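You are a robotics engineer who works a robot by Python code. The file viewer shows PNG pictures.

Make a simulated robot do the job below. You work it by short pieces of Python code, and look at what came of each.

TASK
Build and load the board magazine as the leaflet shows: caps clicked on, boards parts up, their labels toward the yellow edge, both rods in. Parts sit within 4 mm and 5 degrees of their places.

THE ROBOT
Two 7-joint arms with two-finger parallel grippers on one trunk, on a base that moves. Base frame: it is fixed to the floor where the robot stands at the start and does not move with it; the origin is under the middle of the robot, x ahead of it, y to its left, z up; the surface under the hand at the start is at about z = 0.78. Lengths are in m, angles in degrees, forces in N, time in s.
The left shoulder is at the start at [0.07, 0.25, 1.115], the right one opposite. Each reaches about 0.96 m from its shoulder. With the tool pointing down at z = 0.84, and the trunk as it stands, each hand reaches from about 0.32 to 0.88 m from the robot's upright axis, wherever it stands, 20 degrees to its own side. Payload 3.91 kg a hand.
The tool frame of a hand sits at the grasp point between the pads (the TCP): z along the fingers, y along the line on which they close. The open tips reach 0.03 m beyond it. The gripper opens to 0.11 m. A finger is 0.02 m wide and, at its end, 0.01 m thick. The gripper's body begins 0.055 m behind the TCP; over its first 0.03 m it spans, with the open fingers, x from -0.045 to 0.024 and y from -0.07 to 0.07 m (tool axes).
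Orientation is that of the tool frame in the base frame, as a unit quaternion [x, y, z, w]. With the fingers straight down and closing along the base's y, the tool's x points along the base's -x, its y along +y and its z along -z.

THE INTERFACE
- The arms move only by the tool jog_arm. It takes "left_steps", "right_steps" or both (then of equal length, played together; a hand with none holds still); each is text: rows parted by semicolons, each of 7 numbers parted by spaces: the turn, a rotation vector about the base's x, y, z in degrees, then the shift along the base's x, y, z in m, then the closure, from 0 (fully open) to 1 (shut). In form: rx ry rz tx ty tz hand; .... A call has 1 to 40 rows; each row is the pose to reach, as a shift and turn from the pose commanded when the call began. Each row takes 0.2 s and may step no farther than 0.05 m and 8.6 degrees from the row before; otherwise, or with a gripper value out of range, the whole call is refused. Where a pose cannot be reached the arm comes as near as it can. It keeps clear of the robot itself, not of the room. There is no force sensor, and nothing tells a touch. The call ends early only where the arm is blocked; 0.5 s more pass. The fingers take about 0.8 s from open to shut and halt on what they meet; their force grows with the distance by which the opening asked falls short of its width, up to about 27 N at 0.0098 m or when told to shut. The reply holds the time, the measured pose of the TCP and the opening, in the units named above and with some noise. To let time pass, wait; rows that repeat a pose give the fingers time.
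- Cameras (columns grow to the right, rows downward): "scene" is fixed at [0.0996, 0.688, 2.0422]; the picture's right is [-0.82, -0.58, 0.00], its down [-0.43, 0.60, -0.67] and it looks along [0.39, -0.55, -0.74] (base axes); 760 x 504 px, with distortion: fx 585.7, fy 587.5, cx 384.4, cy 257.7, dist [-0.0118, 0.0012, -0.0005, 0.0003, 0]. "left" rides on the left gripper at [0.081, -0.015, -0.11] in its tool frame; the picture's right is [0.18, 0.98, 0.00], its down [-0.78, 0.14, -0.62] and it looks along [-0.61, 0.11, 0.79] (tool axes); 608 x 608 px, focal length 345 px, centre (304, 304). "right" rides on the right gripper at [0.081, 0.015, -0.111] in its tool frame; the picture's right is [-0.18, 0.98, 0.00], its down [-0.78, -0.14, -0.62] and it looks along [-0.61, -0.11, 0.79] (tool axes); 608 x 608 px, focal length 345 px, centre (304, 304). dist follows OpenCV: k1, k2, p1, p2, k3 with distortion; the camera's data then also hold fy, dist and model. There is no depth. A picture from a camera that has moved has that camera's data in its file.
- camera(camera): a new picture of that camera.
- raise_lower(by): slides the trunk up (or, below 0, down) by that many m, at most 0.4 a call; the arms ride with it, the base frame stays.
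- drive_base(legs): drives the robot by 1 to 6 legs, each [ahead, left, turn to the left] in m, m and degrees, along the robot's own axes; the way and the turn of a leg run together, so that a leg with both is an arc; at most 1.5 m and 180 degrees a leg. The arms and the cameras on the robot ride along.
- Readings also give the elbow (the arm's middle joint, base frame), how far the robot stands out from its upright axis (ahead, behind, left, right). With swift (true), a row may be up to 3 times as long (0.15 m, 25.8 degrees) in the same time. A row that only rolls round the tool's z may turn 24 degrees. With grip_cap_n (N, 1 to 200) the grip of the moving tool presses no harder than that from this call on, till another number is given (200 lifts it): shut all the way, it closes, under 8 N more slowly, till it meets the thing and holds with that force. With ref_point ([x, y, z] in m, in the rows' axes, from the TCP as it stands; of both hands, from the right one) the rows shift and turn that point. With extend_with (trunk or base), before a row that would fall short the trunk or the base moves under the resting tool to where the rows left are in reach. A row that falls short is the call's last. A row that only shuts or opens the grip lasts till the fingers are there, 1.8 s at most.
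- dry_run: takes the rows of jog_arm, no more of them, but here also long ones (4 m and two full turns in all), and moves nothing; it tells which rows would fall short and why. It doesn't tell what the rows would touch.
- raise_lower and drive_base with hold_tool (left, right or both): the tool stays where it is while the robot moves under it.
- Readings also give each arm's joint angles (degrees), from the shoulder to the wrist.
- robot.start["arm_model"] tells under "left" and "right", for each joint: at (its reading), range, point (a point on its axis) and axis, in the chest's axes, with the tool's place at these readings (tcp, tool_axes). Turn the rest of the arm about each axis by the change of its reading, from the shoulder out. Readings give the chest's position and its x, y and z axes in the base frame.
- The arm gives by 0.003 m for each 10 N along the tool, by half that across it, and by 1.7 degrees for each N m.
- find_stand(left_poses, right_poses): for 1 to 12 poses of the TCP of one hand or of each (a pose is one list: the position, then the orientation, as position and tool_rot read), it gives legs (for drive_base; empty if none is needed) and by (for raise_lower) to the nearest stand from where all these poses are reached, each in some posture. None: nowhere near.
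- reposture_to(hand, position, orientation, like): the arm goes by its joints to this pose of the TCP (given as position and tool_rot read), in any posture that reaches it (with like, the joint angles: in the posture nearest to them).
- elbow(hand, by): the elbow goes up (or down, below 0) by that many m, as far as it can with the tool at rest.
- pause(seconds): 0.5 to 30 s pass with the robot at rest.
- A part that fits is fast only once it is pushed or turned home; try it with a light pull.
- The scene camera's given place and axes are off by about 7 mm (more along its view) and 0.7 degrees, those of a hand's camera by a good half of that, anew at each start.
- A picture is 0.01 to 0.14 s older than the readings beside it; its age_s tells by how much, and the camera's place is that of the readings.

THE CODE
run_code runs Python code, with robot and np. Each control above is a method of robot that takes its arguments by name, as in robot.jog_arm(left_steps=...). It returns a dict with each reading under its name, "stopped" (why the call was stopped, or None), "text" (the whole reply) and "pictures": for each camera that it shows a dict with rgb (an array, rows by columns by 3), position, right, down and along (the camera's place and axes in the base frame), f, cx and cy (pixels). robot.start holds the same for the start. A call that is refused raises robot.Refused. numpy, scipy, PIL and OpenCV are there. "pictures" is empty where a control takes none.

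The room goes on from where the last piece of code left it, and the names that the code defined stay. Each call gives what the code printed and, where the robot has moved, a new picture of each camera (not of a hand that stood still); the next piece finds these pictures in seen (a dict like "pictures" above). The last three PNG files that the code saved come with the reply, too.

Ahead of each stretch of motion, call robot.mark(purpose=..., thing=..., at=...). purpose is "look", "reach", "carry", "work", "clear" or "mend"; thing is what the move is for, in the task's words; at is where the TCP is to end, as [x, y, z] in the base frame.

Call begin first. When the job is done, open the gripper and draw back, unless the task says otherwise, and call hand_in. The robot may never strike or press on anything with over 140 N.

Request:
begin()

```text
The code runs in /workdir/runs/start0.
time_s: 0.0
left_position: [0.4956, 0.0671, 1.2208]
left_tool_rot: [0.0, 1.0, 0.001, -0.001]
left_grip_width: 0.1102
left_joint angles: [109.6, 23.5, -69.3, 95.6, -67.3, 115.2, -99.4]
left_elbow: [0.4222, 0.3922, 1.2452]
right_position: [0.4316, -0.384, 1.1881]
right_tool_rot: [0.0, 1.0, 0.002, -0.001]
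right_grip_width: 0.11
right_joint angles: [-6.3, 124.0, 28.5, 112.0, -51.1, 93.7, -146.1]
right_elbow: [0.1089, -0.5747, 1.3438]
trunk travel left (down, up): [-0.55, 0.39]
robot x, y, heading: [-0.0018, -0.0003, -0.2]
stands out: [0.542, 0.29, 0.469, 0.665]
chest position: [0.0032, -0.0006, 1.1146]
chest axes: [[1.0, 0.0, -0.0032], [0.0, 1.0, 0.0011], [0.0032, -0.0011, 1.0]]
at 0 s; pictures: scene, right, left
```

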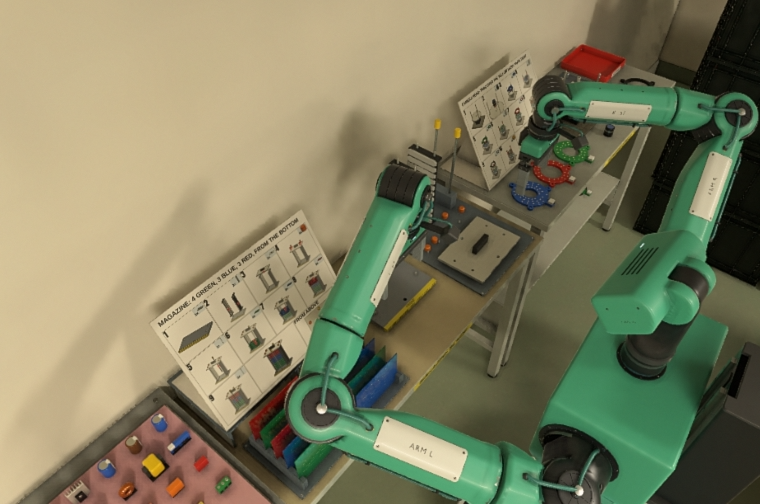

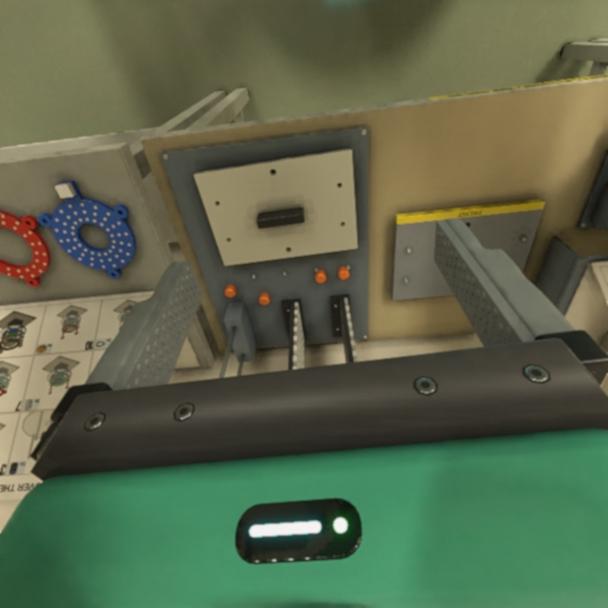

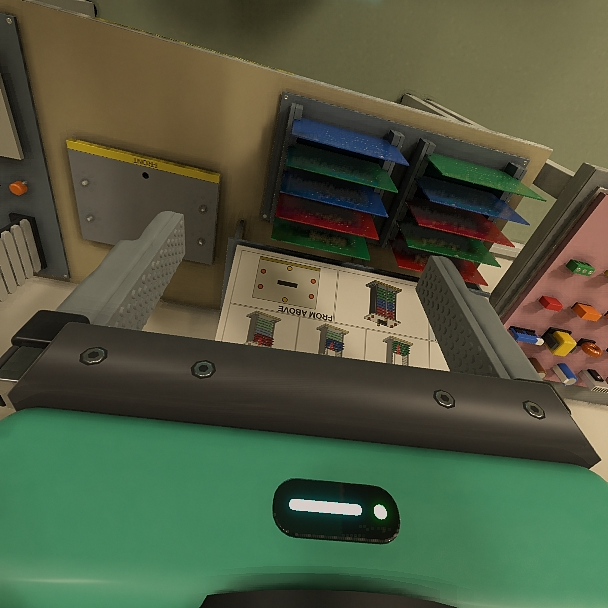

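```python
from PIL import Image
import cv2, json
print(robot.start.keys())
P=robot.start['pictures']
for k,v in P.items():
    print(k,{a:b for a,b in v.items() if a!='rgb'})
print(robot.start['arm_model'])
def crop(pic,box,s,name,rot=0):
    im=Image.fromarray(pic['rgb'] if isinstance(pic,dict) else pic).crop(box)
    im=im.resize((int(im.width*s),int(im.height*s)),Image.LANCZOS)
    if rot: im=im.rotate(rot,expand=True)
    im.save(name)
crop(P['scene'],(140,190,360,440),5,'a.png')
crop(P['scene'],(350,100,560,350),5,'b.png')
crop(P['left'],(200,230,460,370),5,'c.png',180)
```

```text
dict_keys(['stopped', 'text', 'time_s', 'left_position', 'left_tool_rot', 'left_grip_width', 'left_joint angles', 'left_elbow', 'right_position', 'right_tool_rot', 'right_grip_width', 'right_joint angles', 'right_elbow', 'trunk travel left (down, up)', 'robot x, y, heading', 'stands out', 'chest position', 'chest axes', 'pictures', 'arm_model'])
scene {'position': array([0.0996, 0.688 , 2.0422]), 'right': array([-0.8162, -0.5778,  0.    ]), 'down': array([-0.4277,  0.6041, -0.6724]), 'along': array([ 0.3885, -0.5488, -0.7402]), 'f': 585.7, 'cx': 384.4, 'cy': 257.7, 'fy': 587.5, 'dist': array([-0.0118,  0.0012, -0.0005,  0.0003,  0.    ]), 'model': 'radial', 'age_s': 0.02}
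right {'position': array([ 0.3517, -0.3716,  1.2981]), 'right': array([0.1771, 0.9842, 0.0042]), 'down': array([ 0.7761, -0.1424,  0.6144]), 'along': array([ 0.6053, -0.1056, -0.789 ]), 'f': 344.6, 'cx': 304.0, 'cy': 304.0, 'age_s': 0.026}
left {'position': array([0.415 , 0.0521, 1.3294]), 'right': array([-0.1802,  0.9837,  0.001 ]), 'down': array([0.7759, 0.1415, 0.6149]), 'along': array([ 0.6046,  0.1115, -0.7886]), 'f': 344.6, 'cx': 304.0, 'cy': 304.0, 'age_s': 0.048}
{'left': {'at': [109.63, 23.5, -69.32, 95.64, -67.27, 115.16, -99.38], 'range': [[-66.0, 170.0], [-23.0, 147.0], [-147.0, 147.0], [2.0, 144.0], [-164.0, 164.0], [-115.0, 115.0], [-172.0, 172.0]], 'point': [[0.0664, 0.1756, 0.0004], [0.0664, 0.2512, 0.0003], [0.17, 0.2991, 0.0375], [0.4162, 0.3937, 0.1336], [0.451, 0.2943, 0.1913], [0.4876, 0.0697, 0.2987], [0.4879, 0.0696, 0.2437]], 'axis': [[0.0, -1.0, 0.0011], [-0.339, 0.001, 0.9408], [-0.8628, -0.3991, -0.3104], [0.4496, -0.3248, -0.8321], [-0.1454, 0.8925, -0.4269], [0.9866, 0.1631, 0.005], [-0.0053, 0.0012, 1.0]], 'slides': [False, False, False, False, False, False, False], 'tcp': [0.4886, 0.0695, 0.1087], 'tool_axes': [[-1.0, -0.0002, -0.0053], [-0.0002, 1.0, -0.0012], [0.0053, -0.0012, -1.0]]}, 'right': {'at': [-6.35, 123.96, 28.48, 111.95, -51.14, 93.68, -146.12], 'range': [[-66.0, 170.0], [-23.0, 147.0], [-147.0, 147.0], [2.0, 144.0], [-164.0, 164.0], [-115.0, 115.0], [-172.0, 172.0]], 'point': [[0.0664, -0.1732, 0.0007], [0.0664, -0.2488, 0.0008], [0.0736, -0.3483, 0.0676], [0.1088, -0.575, 0.2293], [0.2147, -0.5224, 0.25], [0.4229, -0.3822, 0.2673], [0.4232, -0.3822, 0.2123]], 'axis': [[0.0, -1.0, 0.0011], [-0.9942, 0.0001, 0.1074], [0.06, -0.8288, 0.5563], [-0.3957, 0.4919, 0.7755], [0.8275, 0.5572, 0.0689], [-0.5584, 0.8296, -0.0021], [0.005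, 0.0009, -1.0]], 'slides': [False, False, False, False, False, False, False], 'tcp': [0.4239, -0.3821, 0.0773], 'tool_axes': [[-1.0, -0.0011, -0.005], [-0.0011, 1.0, 0.0009], [0.005, 0.0009, -1.0]]}}
at 0 s; pictures: a.png, b.png, c.png
```

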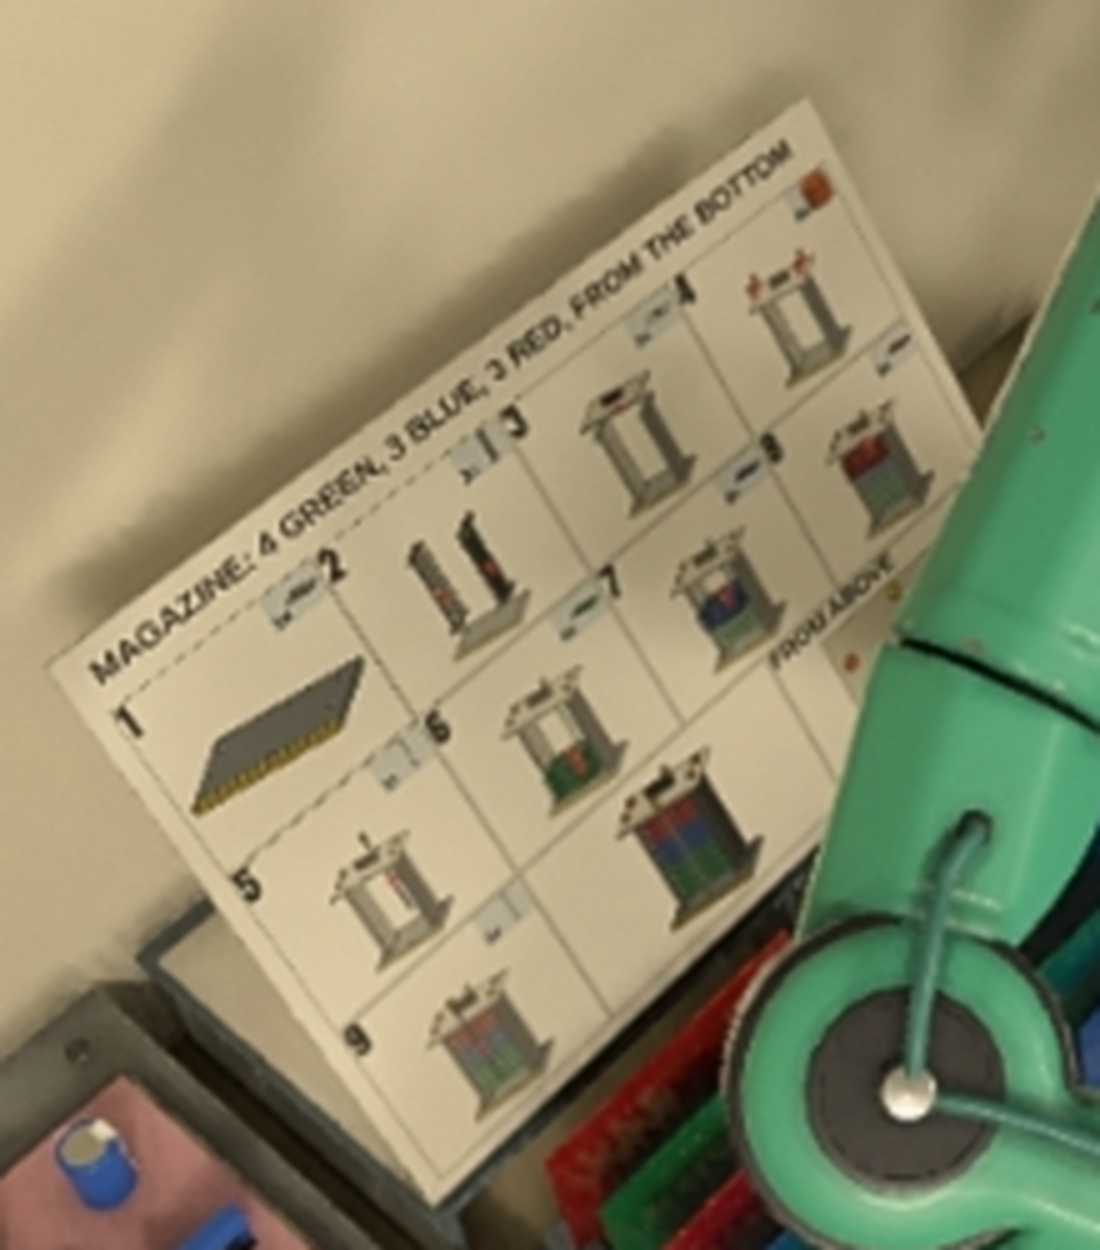

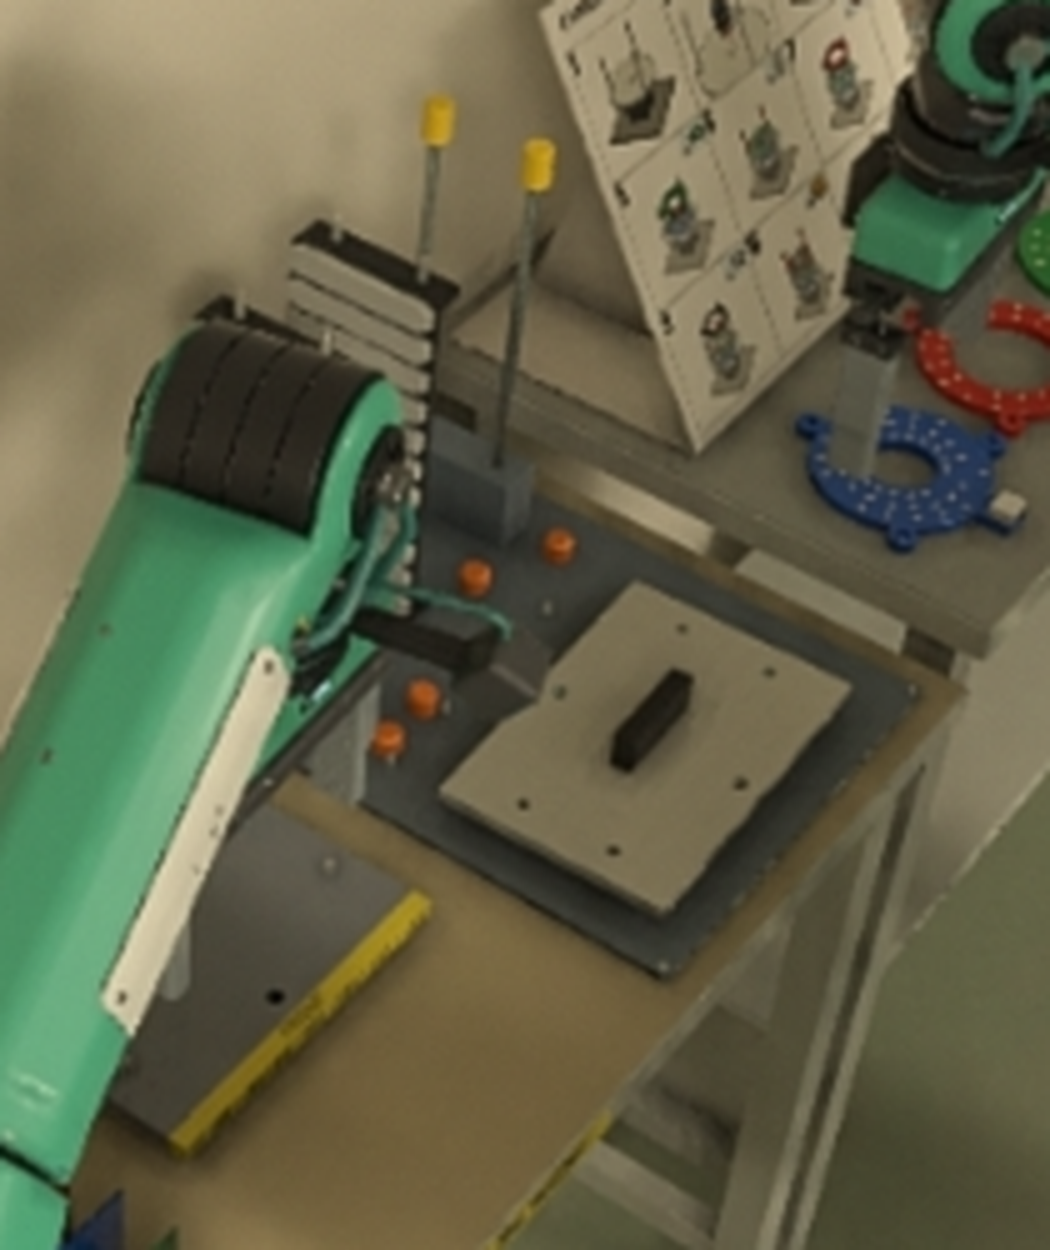

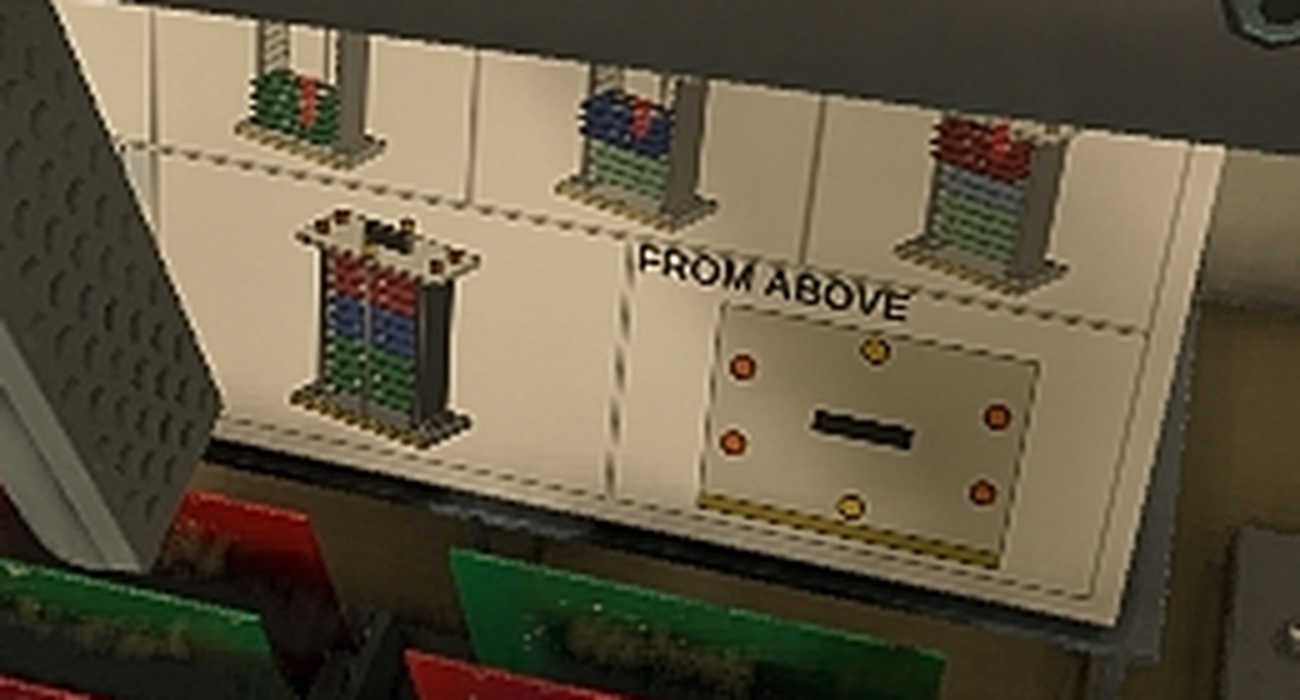

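```python
crop(P['right'],(130,110,400,390),4.5,'a.png',180)
crop(P['left'],(250,70,570,300),4.5,'b.png',180)
crop(P['left'],(0,120,260,320),5,'c.png',180)
```

```text
at 0 s; pictures: a.png, b.png, c.png
```

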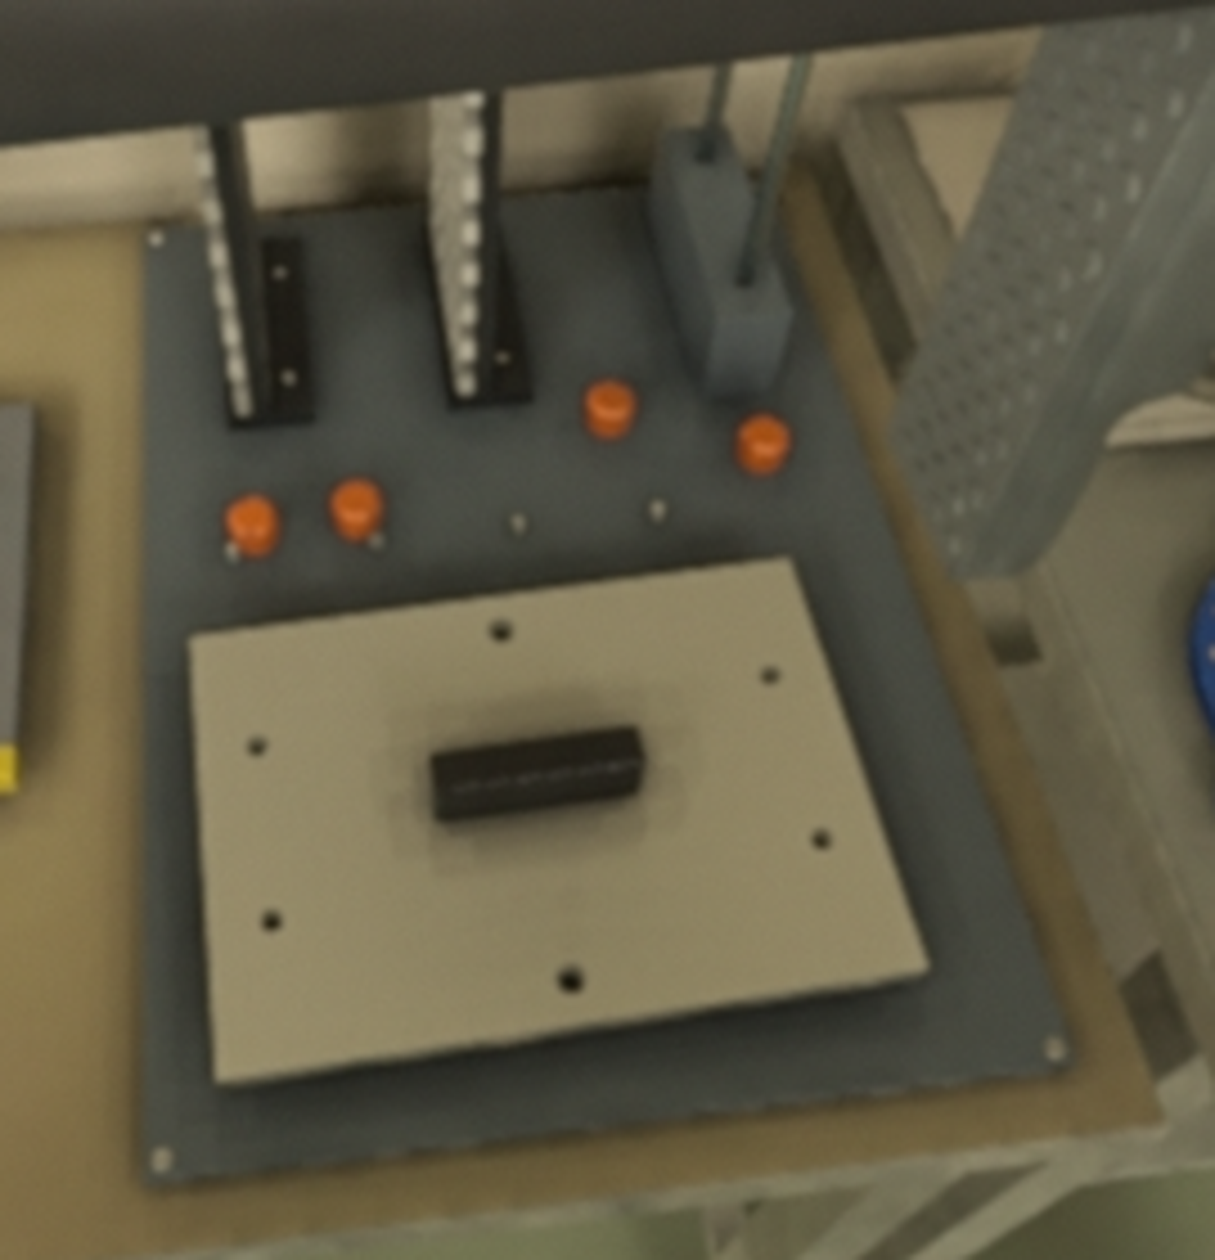

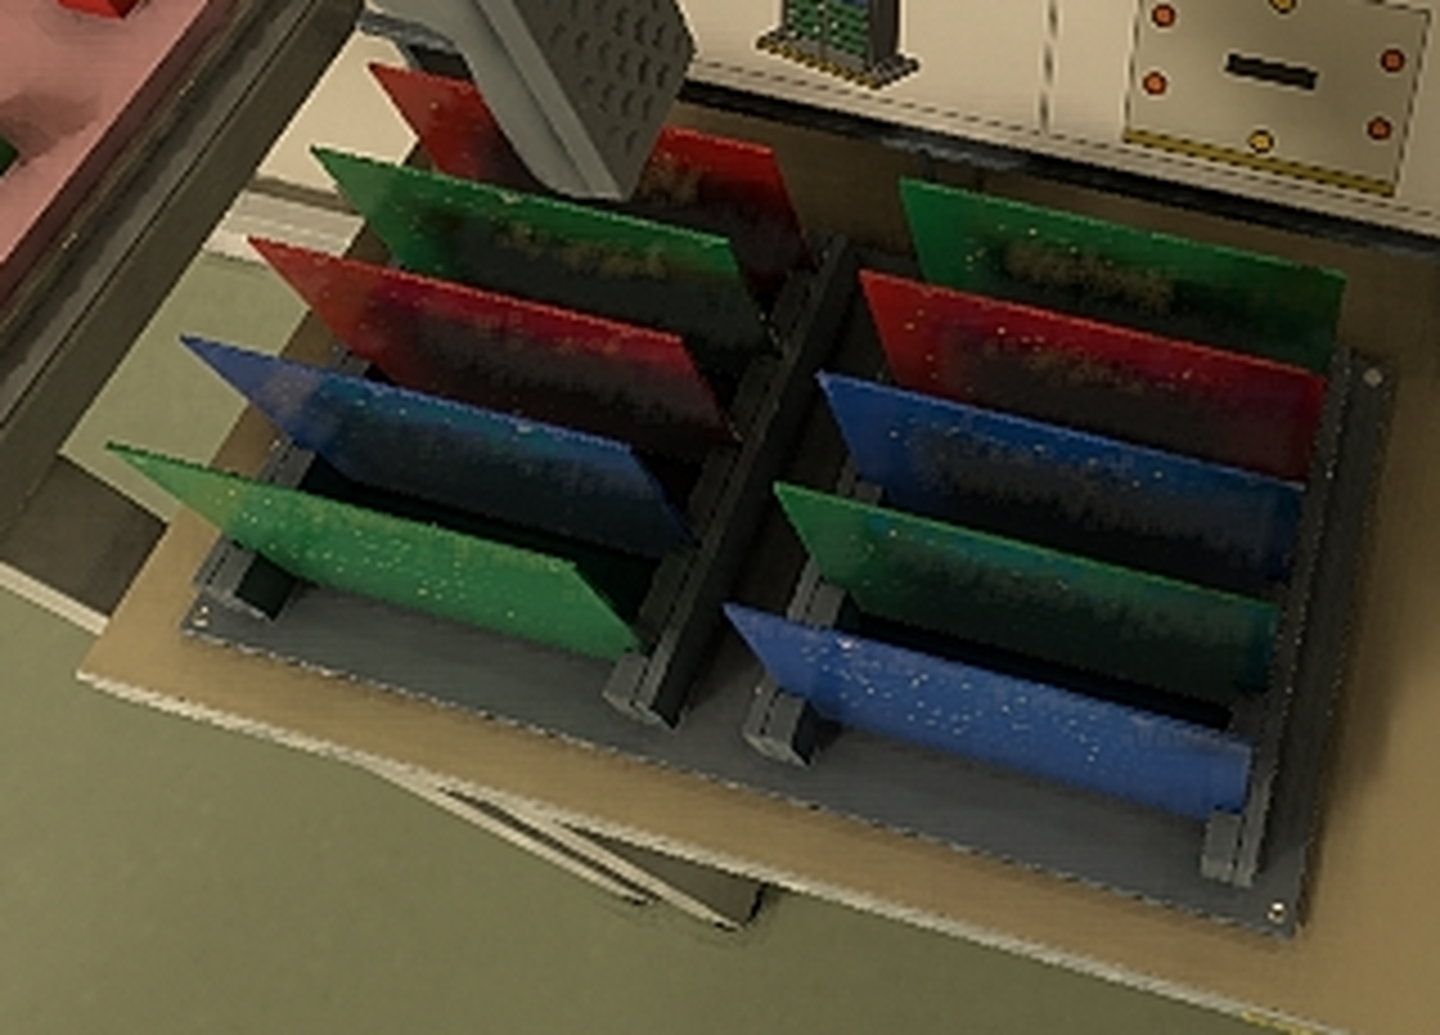

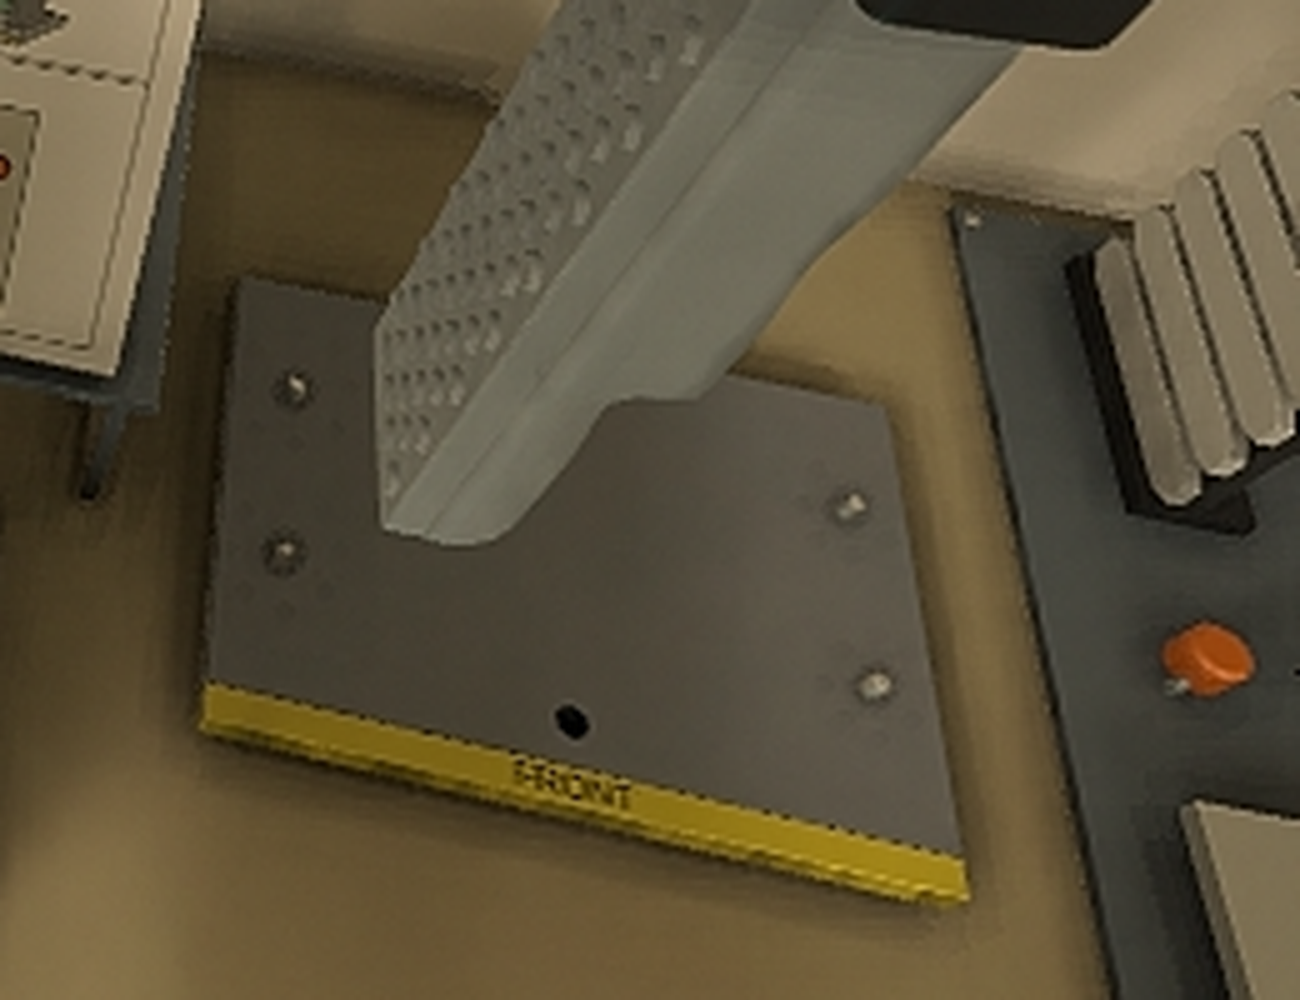

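```python
from scipy.spatial.transform import Rotation as Ro, Slerp
from scipy.optimize import least_squares
from PIL import ImageDraw
np.set_printoptions(precision=4,suppress=True,linewidth=150)
def Rc(p): return np.array([p['right'],p['down'],p['along']]).T
def ray(p,u,v):
    x=(u-p['cx'])/p['f']; y=(v-p['cy'])/p.get('fy',p['f'])
    if 'dist' in p:
        K=np.eye(3); x,y=cv2.undistortPoints(np.array([[[x,y]]],float),K,np.array(p['dist']))[0,0]
    d=Rc(p)@np.array([x,y,1.]); return np.array(p['position']),d/np.linalg.norm(d)
def proj(p,X):
    X=np.atleast_2d(np.array(X,float)); c=(X-p['position'])@Rc(p)
    x=c[:,0]/c[:,2]; y=c[:,1]/c[:,2]
    if 'dist' in p:
        k1,k2,p1,p2,k3=p['dist']; r2=x*x+y*y; g=1+k1*r2+k2*r2*r2
        x,y=x*g+2*p1*x*y+p2*(r2+2*x*x), y*g+p1*(r2+2*y*y)+2*p2*x*y
    return np.stack([p['cx']+p['f']*x,p['cy']+p.get('fy',p['f'])*y],1)
def onp(p,u,v,z,ax=2):
    o,d=ray(p,u,v); return o+d*(z-o[ax])/d[ax]
def tri(obs):
    A=np.zeros((3,3));b=np.zeros(3)
    for p,u,v in obs:
        o,d=ray(p,u,v);M=np.eye(3)-np.outer(d,d);A+=M;b+=M@o
    X=np.linalg.solve(A,b)
    return X,[np.round(proj(p,X)[0]-[u,v],1) for p,u,v in obs]
def snap(cam,n=6):
    ps=[robot.camera(camera=cam) for i in range(n)]
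    q=[r['pictures'][cam] for r in ps]
    o=dict(q[-1]); o['rgb']=np.clip(np.mean([x['rgb'].astype(float) for x in q],0)+.5,0,255).astype(np.uint8)
    for k in ['position','right','down','along']: o[k]=np.mean([x[k] for x in q],0)
    o['sd']=np.std([x['position'] for x in q],0)
    o['raw']=ps
    return o
def view(p,box,s,name,pts=None,step=10,gain=1.0,gam=1.0,lines=None):
    a=p['rgb'] if isinstance(p,dict) else p
    a=(np.clip((a/255.*gain),0,1)**gam*255).astype(np.uint8)
    im=Image.fromarray(a).crop(box); im=im.resize((int(im.width*s),int(im.height*s)),Image.BICUBIC)
    d=ImageDraw.Draw(im)
    if step:
        for u in range((box[0]//step+1)*step,box[2],step):
            x=(u-box[0])*s; d.line([(x,0),(x,8)],fill=(255,255,0)); d.text((x+2,8),str(u),fill=(255,255,0))
        for v in range((box[1]//step+1)*step,box[3],step):
            y=(v-box[1])*s; d.line([(0,y),(8,y)],fill=(255,255,0)); d.text((10,y-5),str(v),fill=(255,255,0))
    if pts is not None:
        for u,v in pts:
            x=(u-box[0])*s;y=(v-box[1])*s
            d.line([(x-4,y),(x+4,y)],fill=(255,0,255)); d.line([(x,y-4),(x,y+4)],fill=(255,0,255))
    if lines is not None:
        for L in lines:
            d.line([((u-box[0])*s,(v-box[1])*s) for u,v in L],fill=(0,255,255))
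    im.save(name)
S0=snap('scene',10);L0=snap('left',10);R0=snap('right',10)
print(L0['sd'],R0['sd'],L0['position'],R0['position'])
print(L0['raw'][0].keys(), L0['raw'][-1]['text'])
view(S0,(370,105,550,345),5,'a.png')
view(R0,(150,115,390,385),5,'b.png')
view(R0,(370,180,570,320),6,'c.png')
```

```text
[0. 0. 0.] [0. 0. 0.] [0.415  0.0521 1.3294] [ 0.3517 -0.3716  1.2981]
dict_keys(['stopped', 'text', 'taken', 'pictures']) taken
at 0 s; pictures: a.png, b.png, c.png
```

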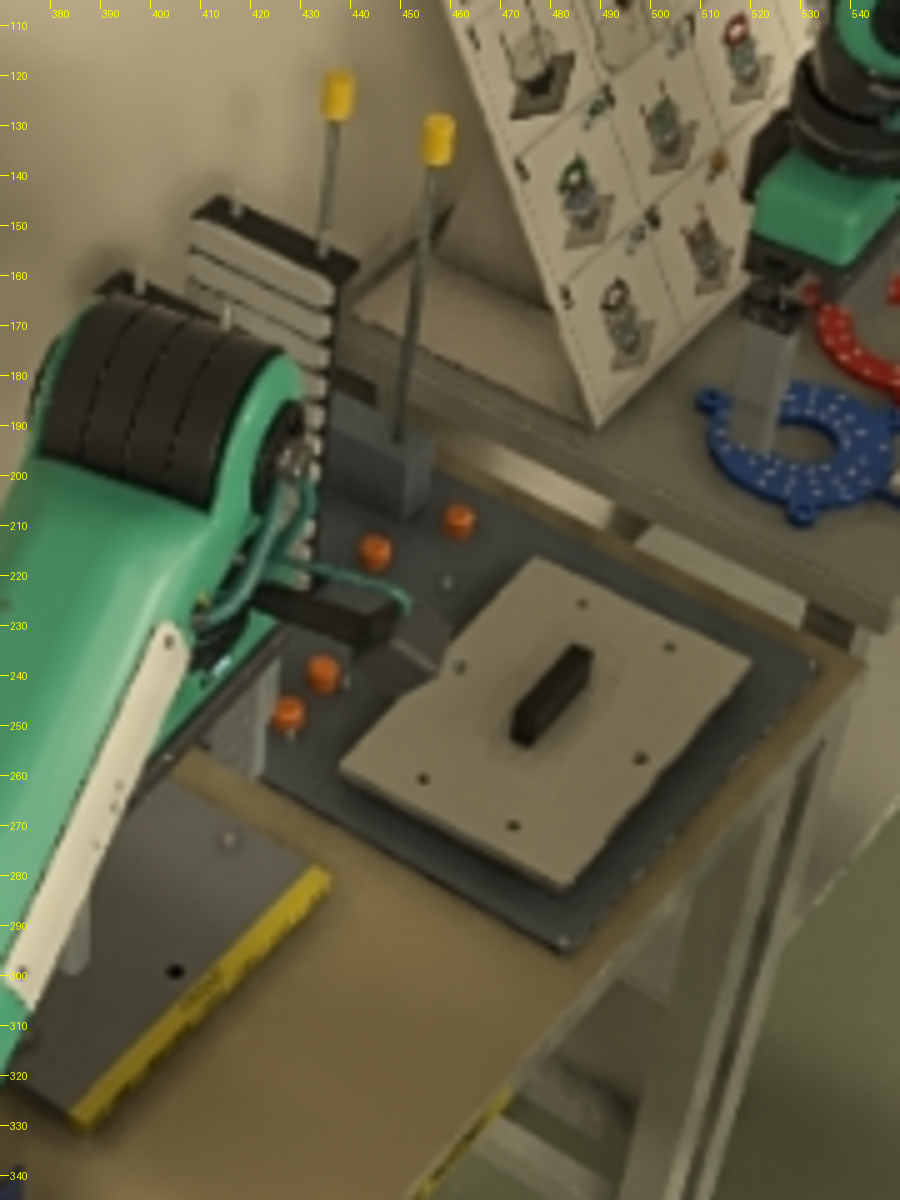

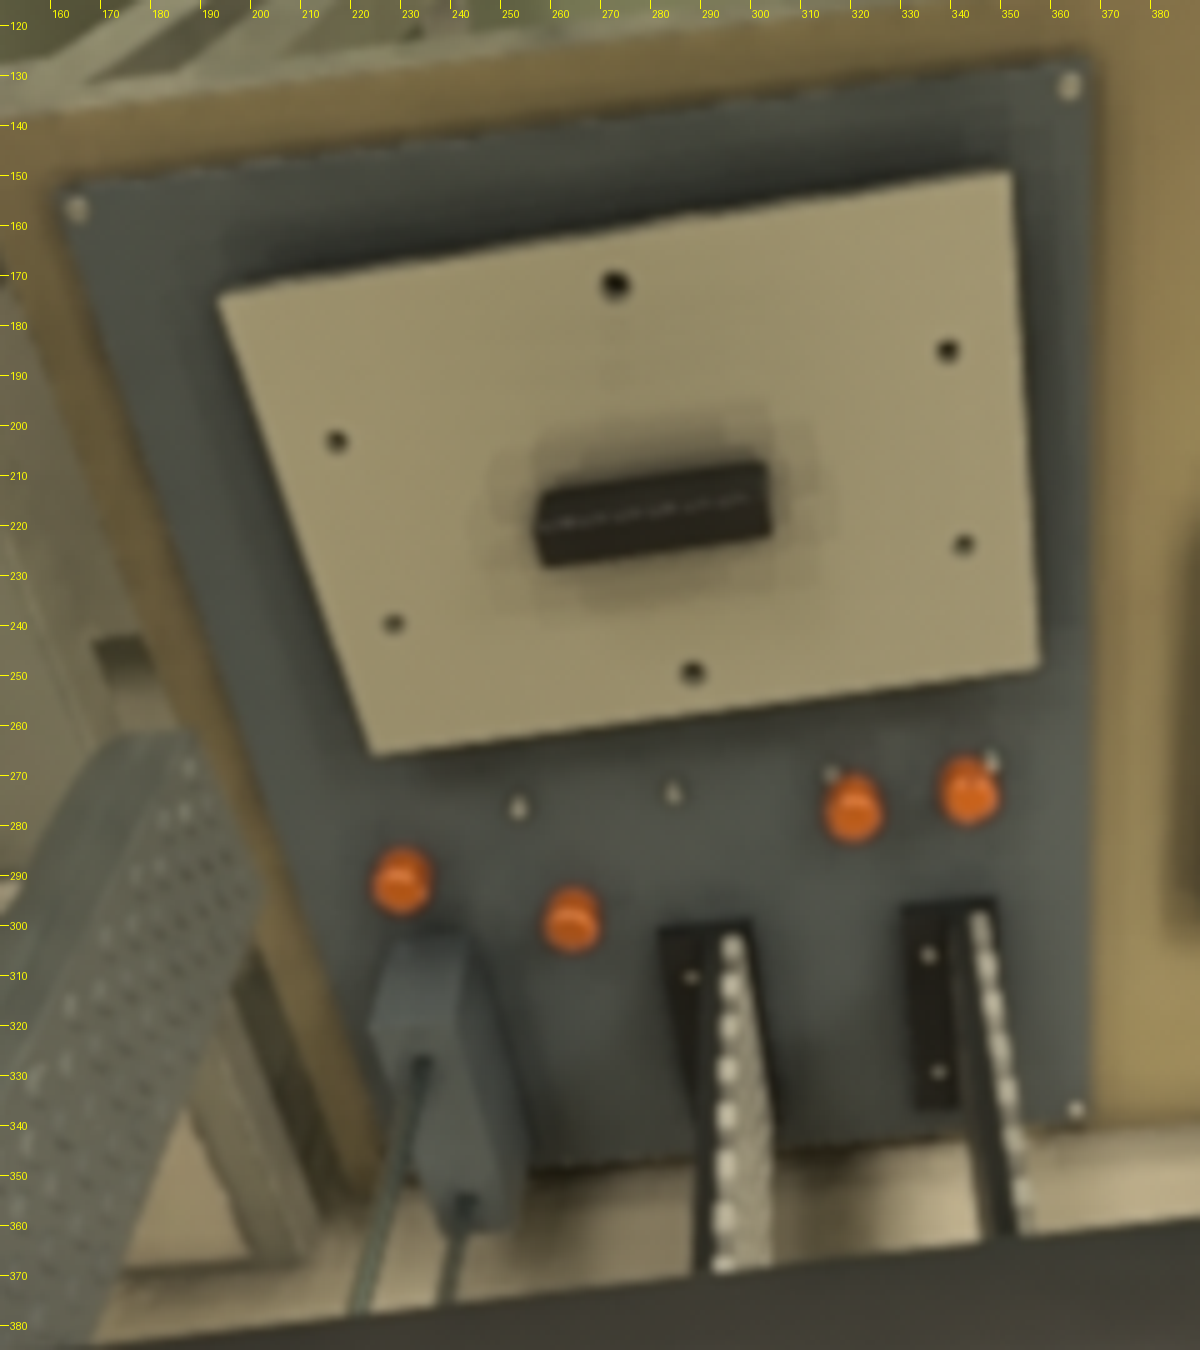

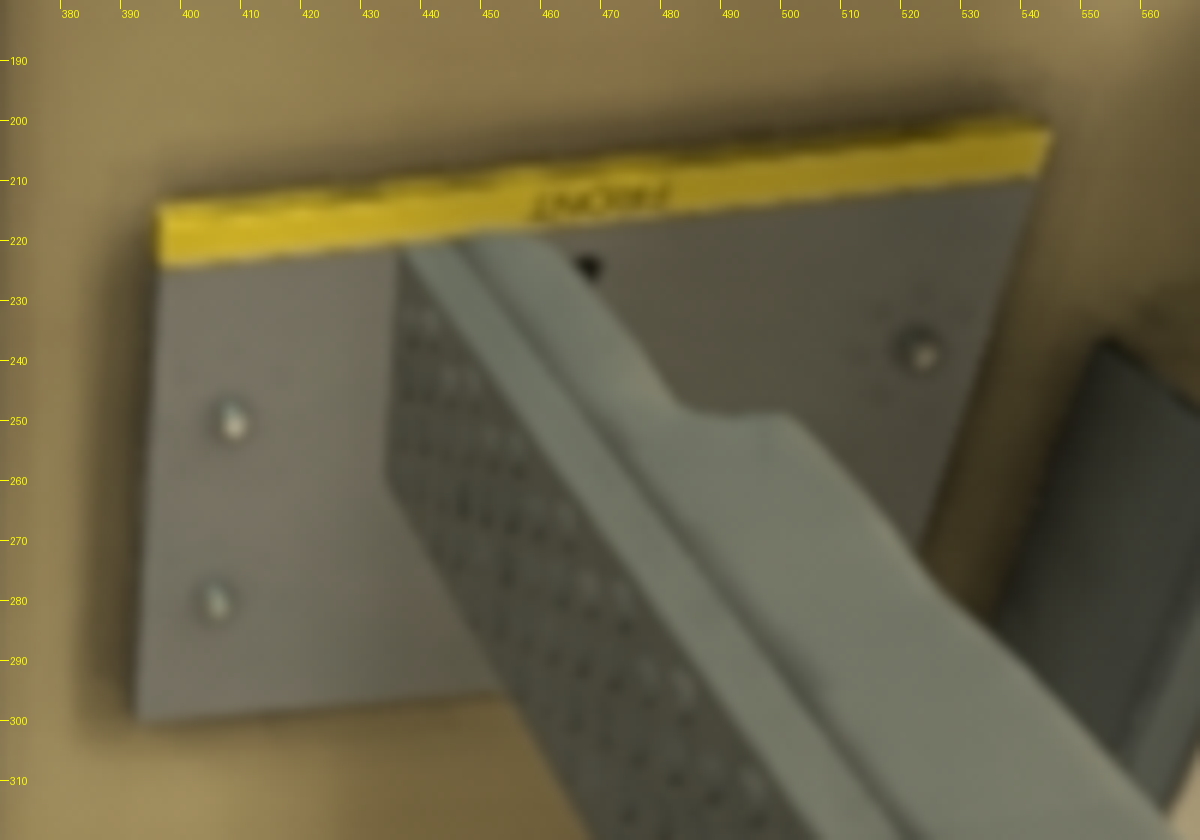

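```python
c=[((476.8,216.2),(224.3,266)),((520.2,237.5),(193.5,174.5)),((483,282),(352,149)),((437.8,258),(358,248)),
((486.4,225.5),(228.7,239.5)),((503.8,234.4),(217.3,203.2)),((498.1,256.7),(273,172)),((472.6,270),(339.6,185)),((454.5,260.7),(342.8,223.8)),((462,238.4),(288.6,249.3)),
((532.3,237.6),(165.5,156.7)),((483,293),(364,132)),((461.6,208.3),(230.2,292.5)),((444.8,214.6),(264.3,300.3)),((434.5,239.2),(320.8,278.3)),((427.6,247),(344,274.8)),((405,299.3),(468,224.5)),((415.7,272.5),(409,250.8))]
for a,b in c: print(tri([(S0,*a),(R0,*b)]))
view(L0,(0,0,240,300),4.5,'a.png')
view(L0,(255,75,565,305),4.5,'b.png',gam=0.7)
view(S0,(220,320,420,504),5.5,'c.png',gam=0.8)
```

```text
(array([ 0.6349, -0.5616,  0.7786]), [array([-1.1, -1.6]), array([ 0. , -3.5])])
(array([ 0.4823, -0.5624,  0.7682]), [array([-0.7, -0.4]), array([-0.7, -1.8])])
(array([ 0.4833, -0.3261,  0.7888]), [array([-0.8, -0.5]), array([-0.3, -2.1])])
(array([ 0.6352, -0.3301,  0.7914]), [array([-1.1, -1.4]), array([ 0. , -3.1])])
(array([ 0.588 , -0.5386,  0.7806]), [array([-0.9, -1. ]), array([-0.2, -2.6])])
(array([ 0.5277, -0.539 ,  0.7756]), [array([-0.9, -0.7]), array([-0.5, -2.4])])
(array([ 0.4961, -0.442 ,  0.7813]), [array([-0.8, -0.5]), array([-0.5, -2. ])])
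(array([ 0.5294, -0.3486,  0.7886]), [array([-0.9, -0.7]), array([-0.3, -2.2])])
(array([ 0.5904, -0.3503,  0.7886]), [array([-1., -1.]), array([-0.1, -2.6])])
(array([ 0.6201, -0.4439,  0.7856]), [array([-1.1, -1.3]), array([-0.1, -3. ])])
(array([ 0.4556, -0.6007,  0.7503]), [array([-0.4, -0.2]), array([-0.4, -0.9])])
(array([ 0.4692, -0.3059,  0.7702]), [array([-0.7, -0.4]), array([-0.3, -1.8])])
(array([ 0.6933, -0.5693,  0.7757]), [array([-0.9, -1.8]), array([ 0.4, -3.4])])
(array([ 0.72  , -0.5106,  0.7792]), [array([-0.9, -1.8]), array([ 0.4, -3.3])])
(array([ 0.6891, -0.3992,  0.7806]), [array([-1.1, -1.8]), array([ 0.2, -3.5])])
(array([ 0.6874, -0.3578,  0.7833]), [array([-1.2, -1.7]), array([ 0.2, -3.5])])
(array([ 0.6294, -0.1534,  0.7851]), [array([-0.9, -1. ]), array([ 0.1, -2.4])])
(array([ 0.6566, -0.2472,  0.7909]), [array([-1. , -1.2]), array([ 0.1, -2.7])])
at 0 s; pictures: a.png, b.png, c.png
```

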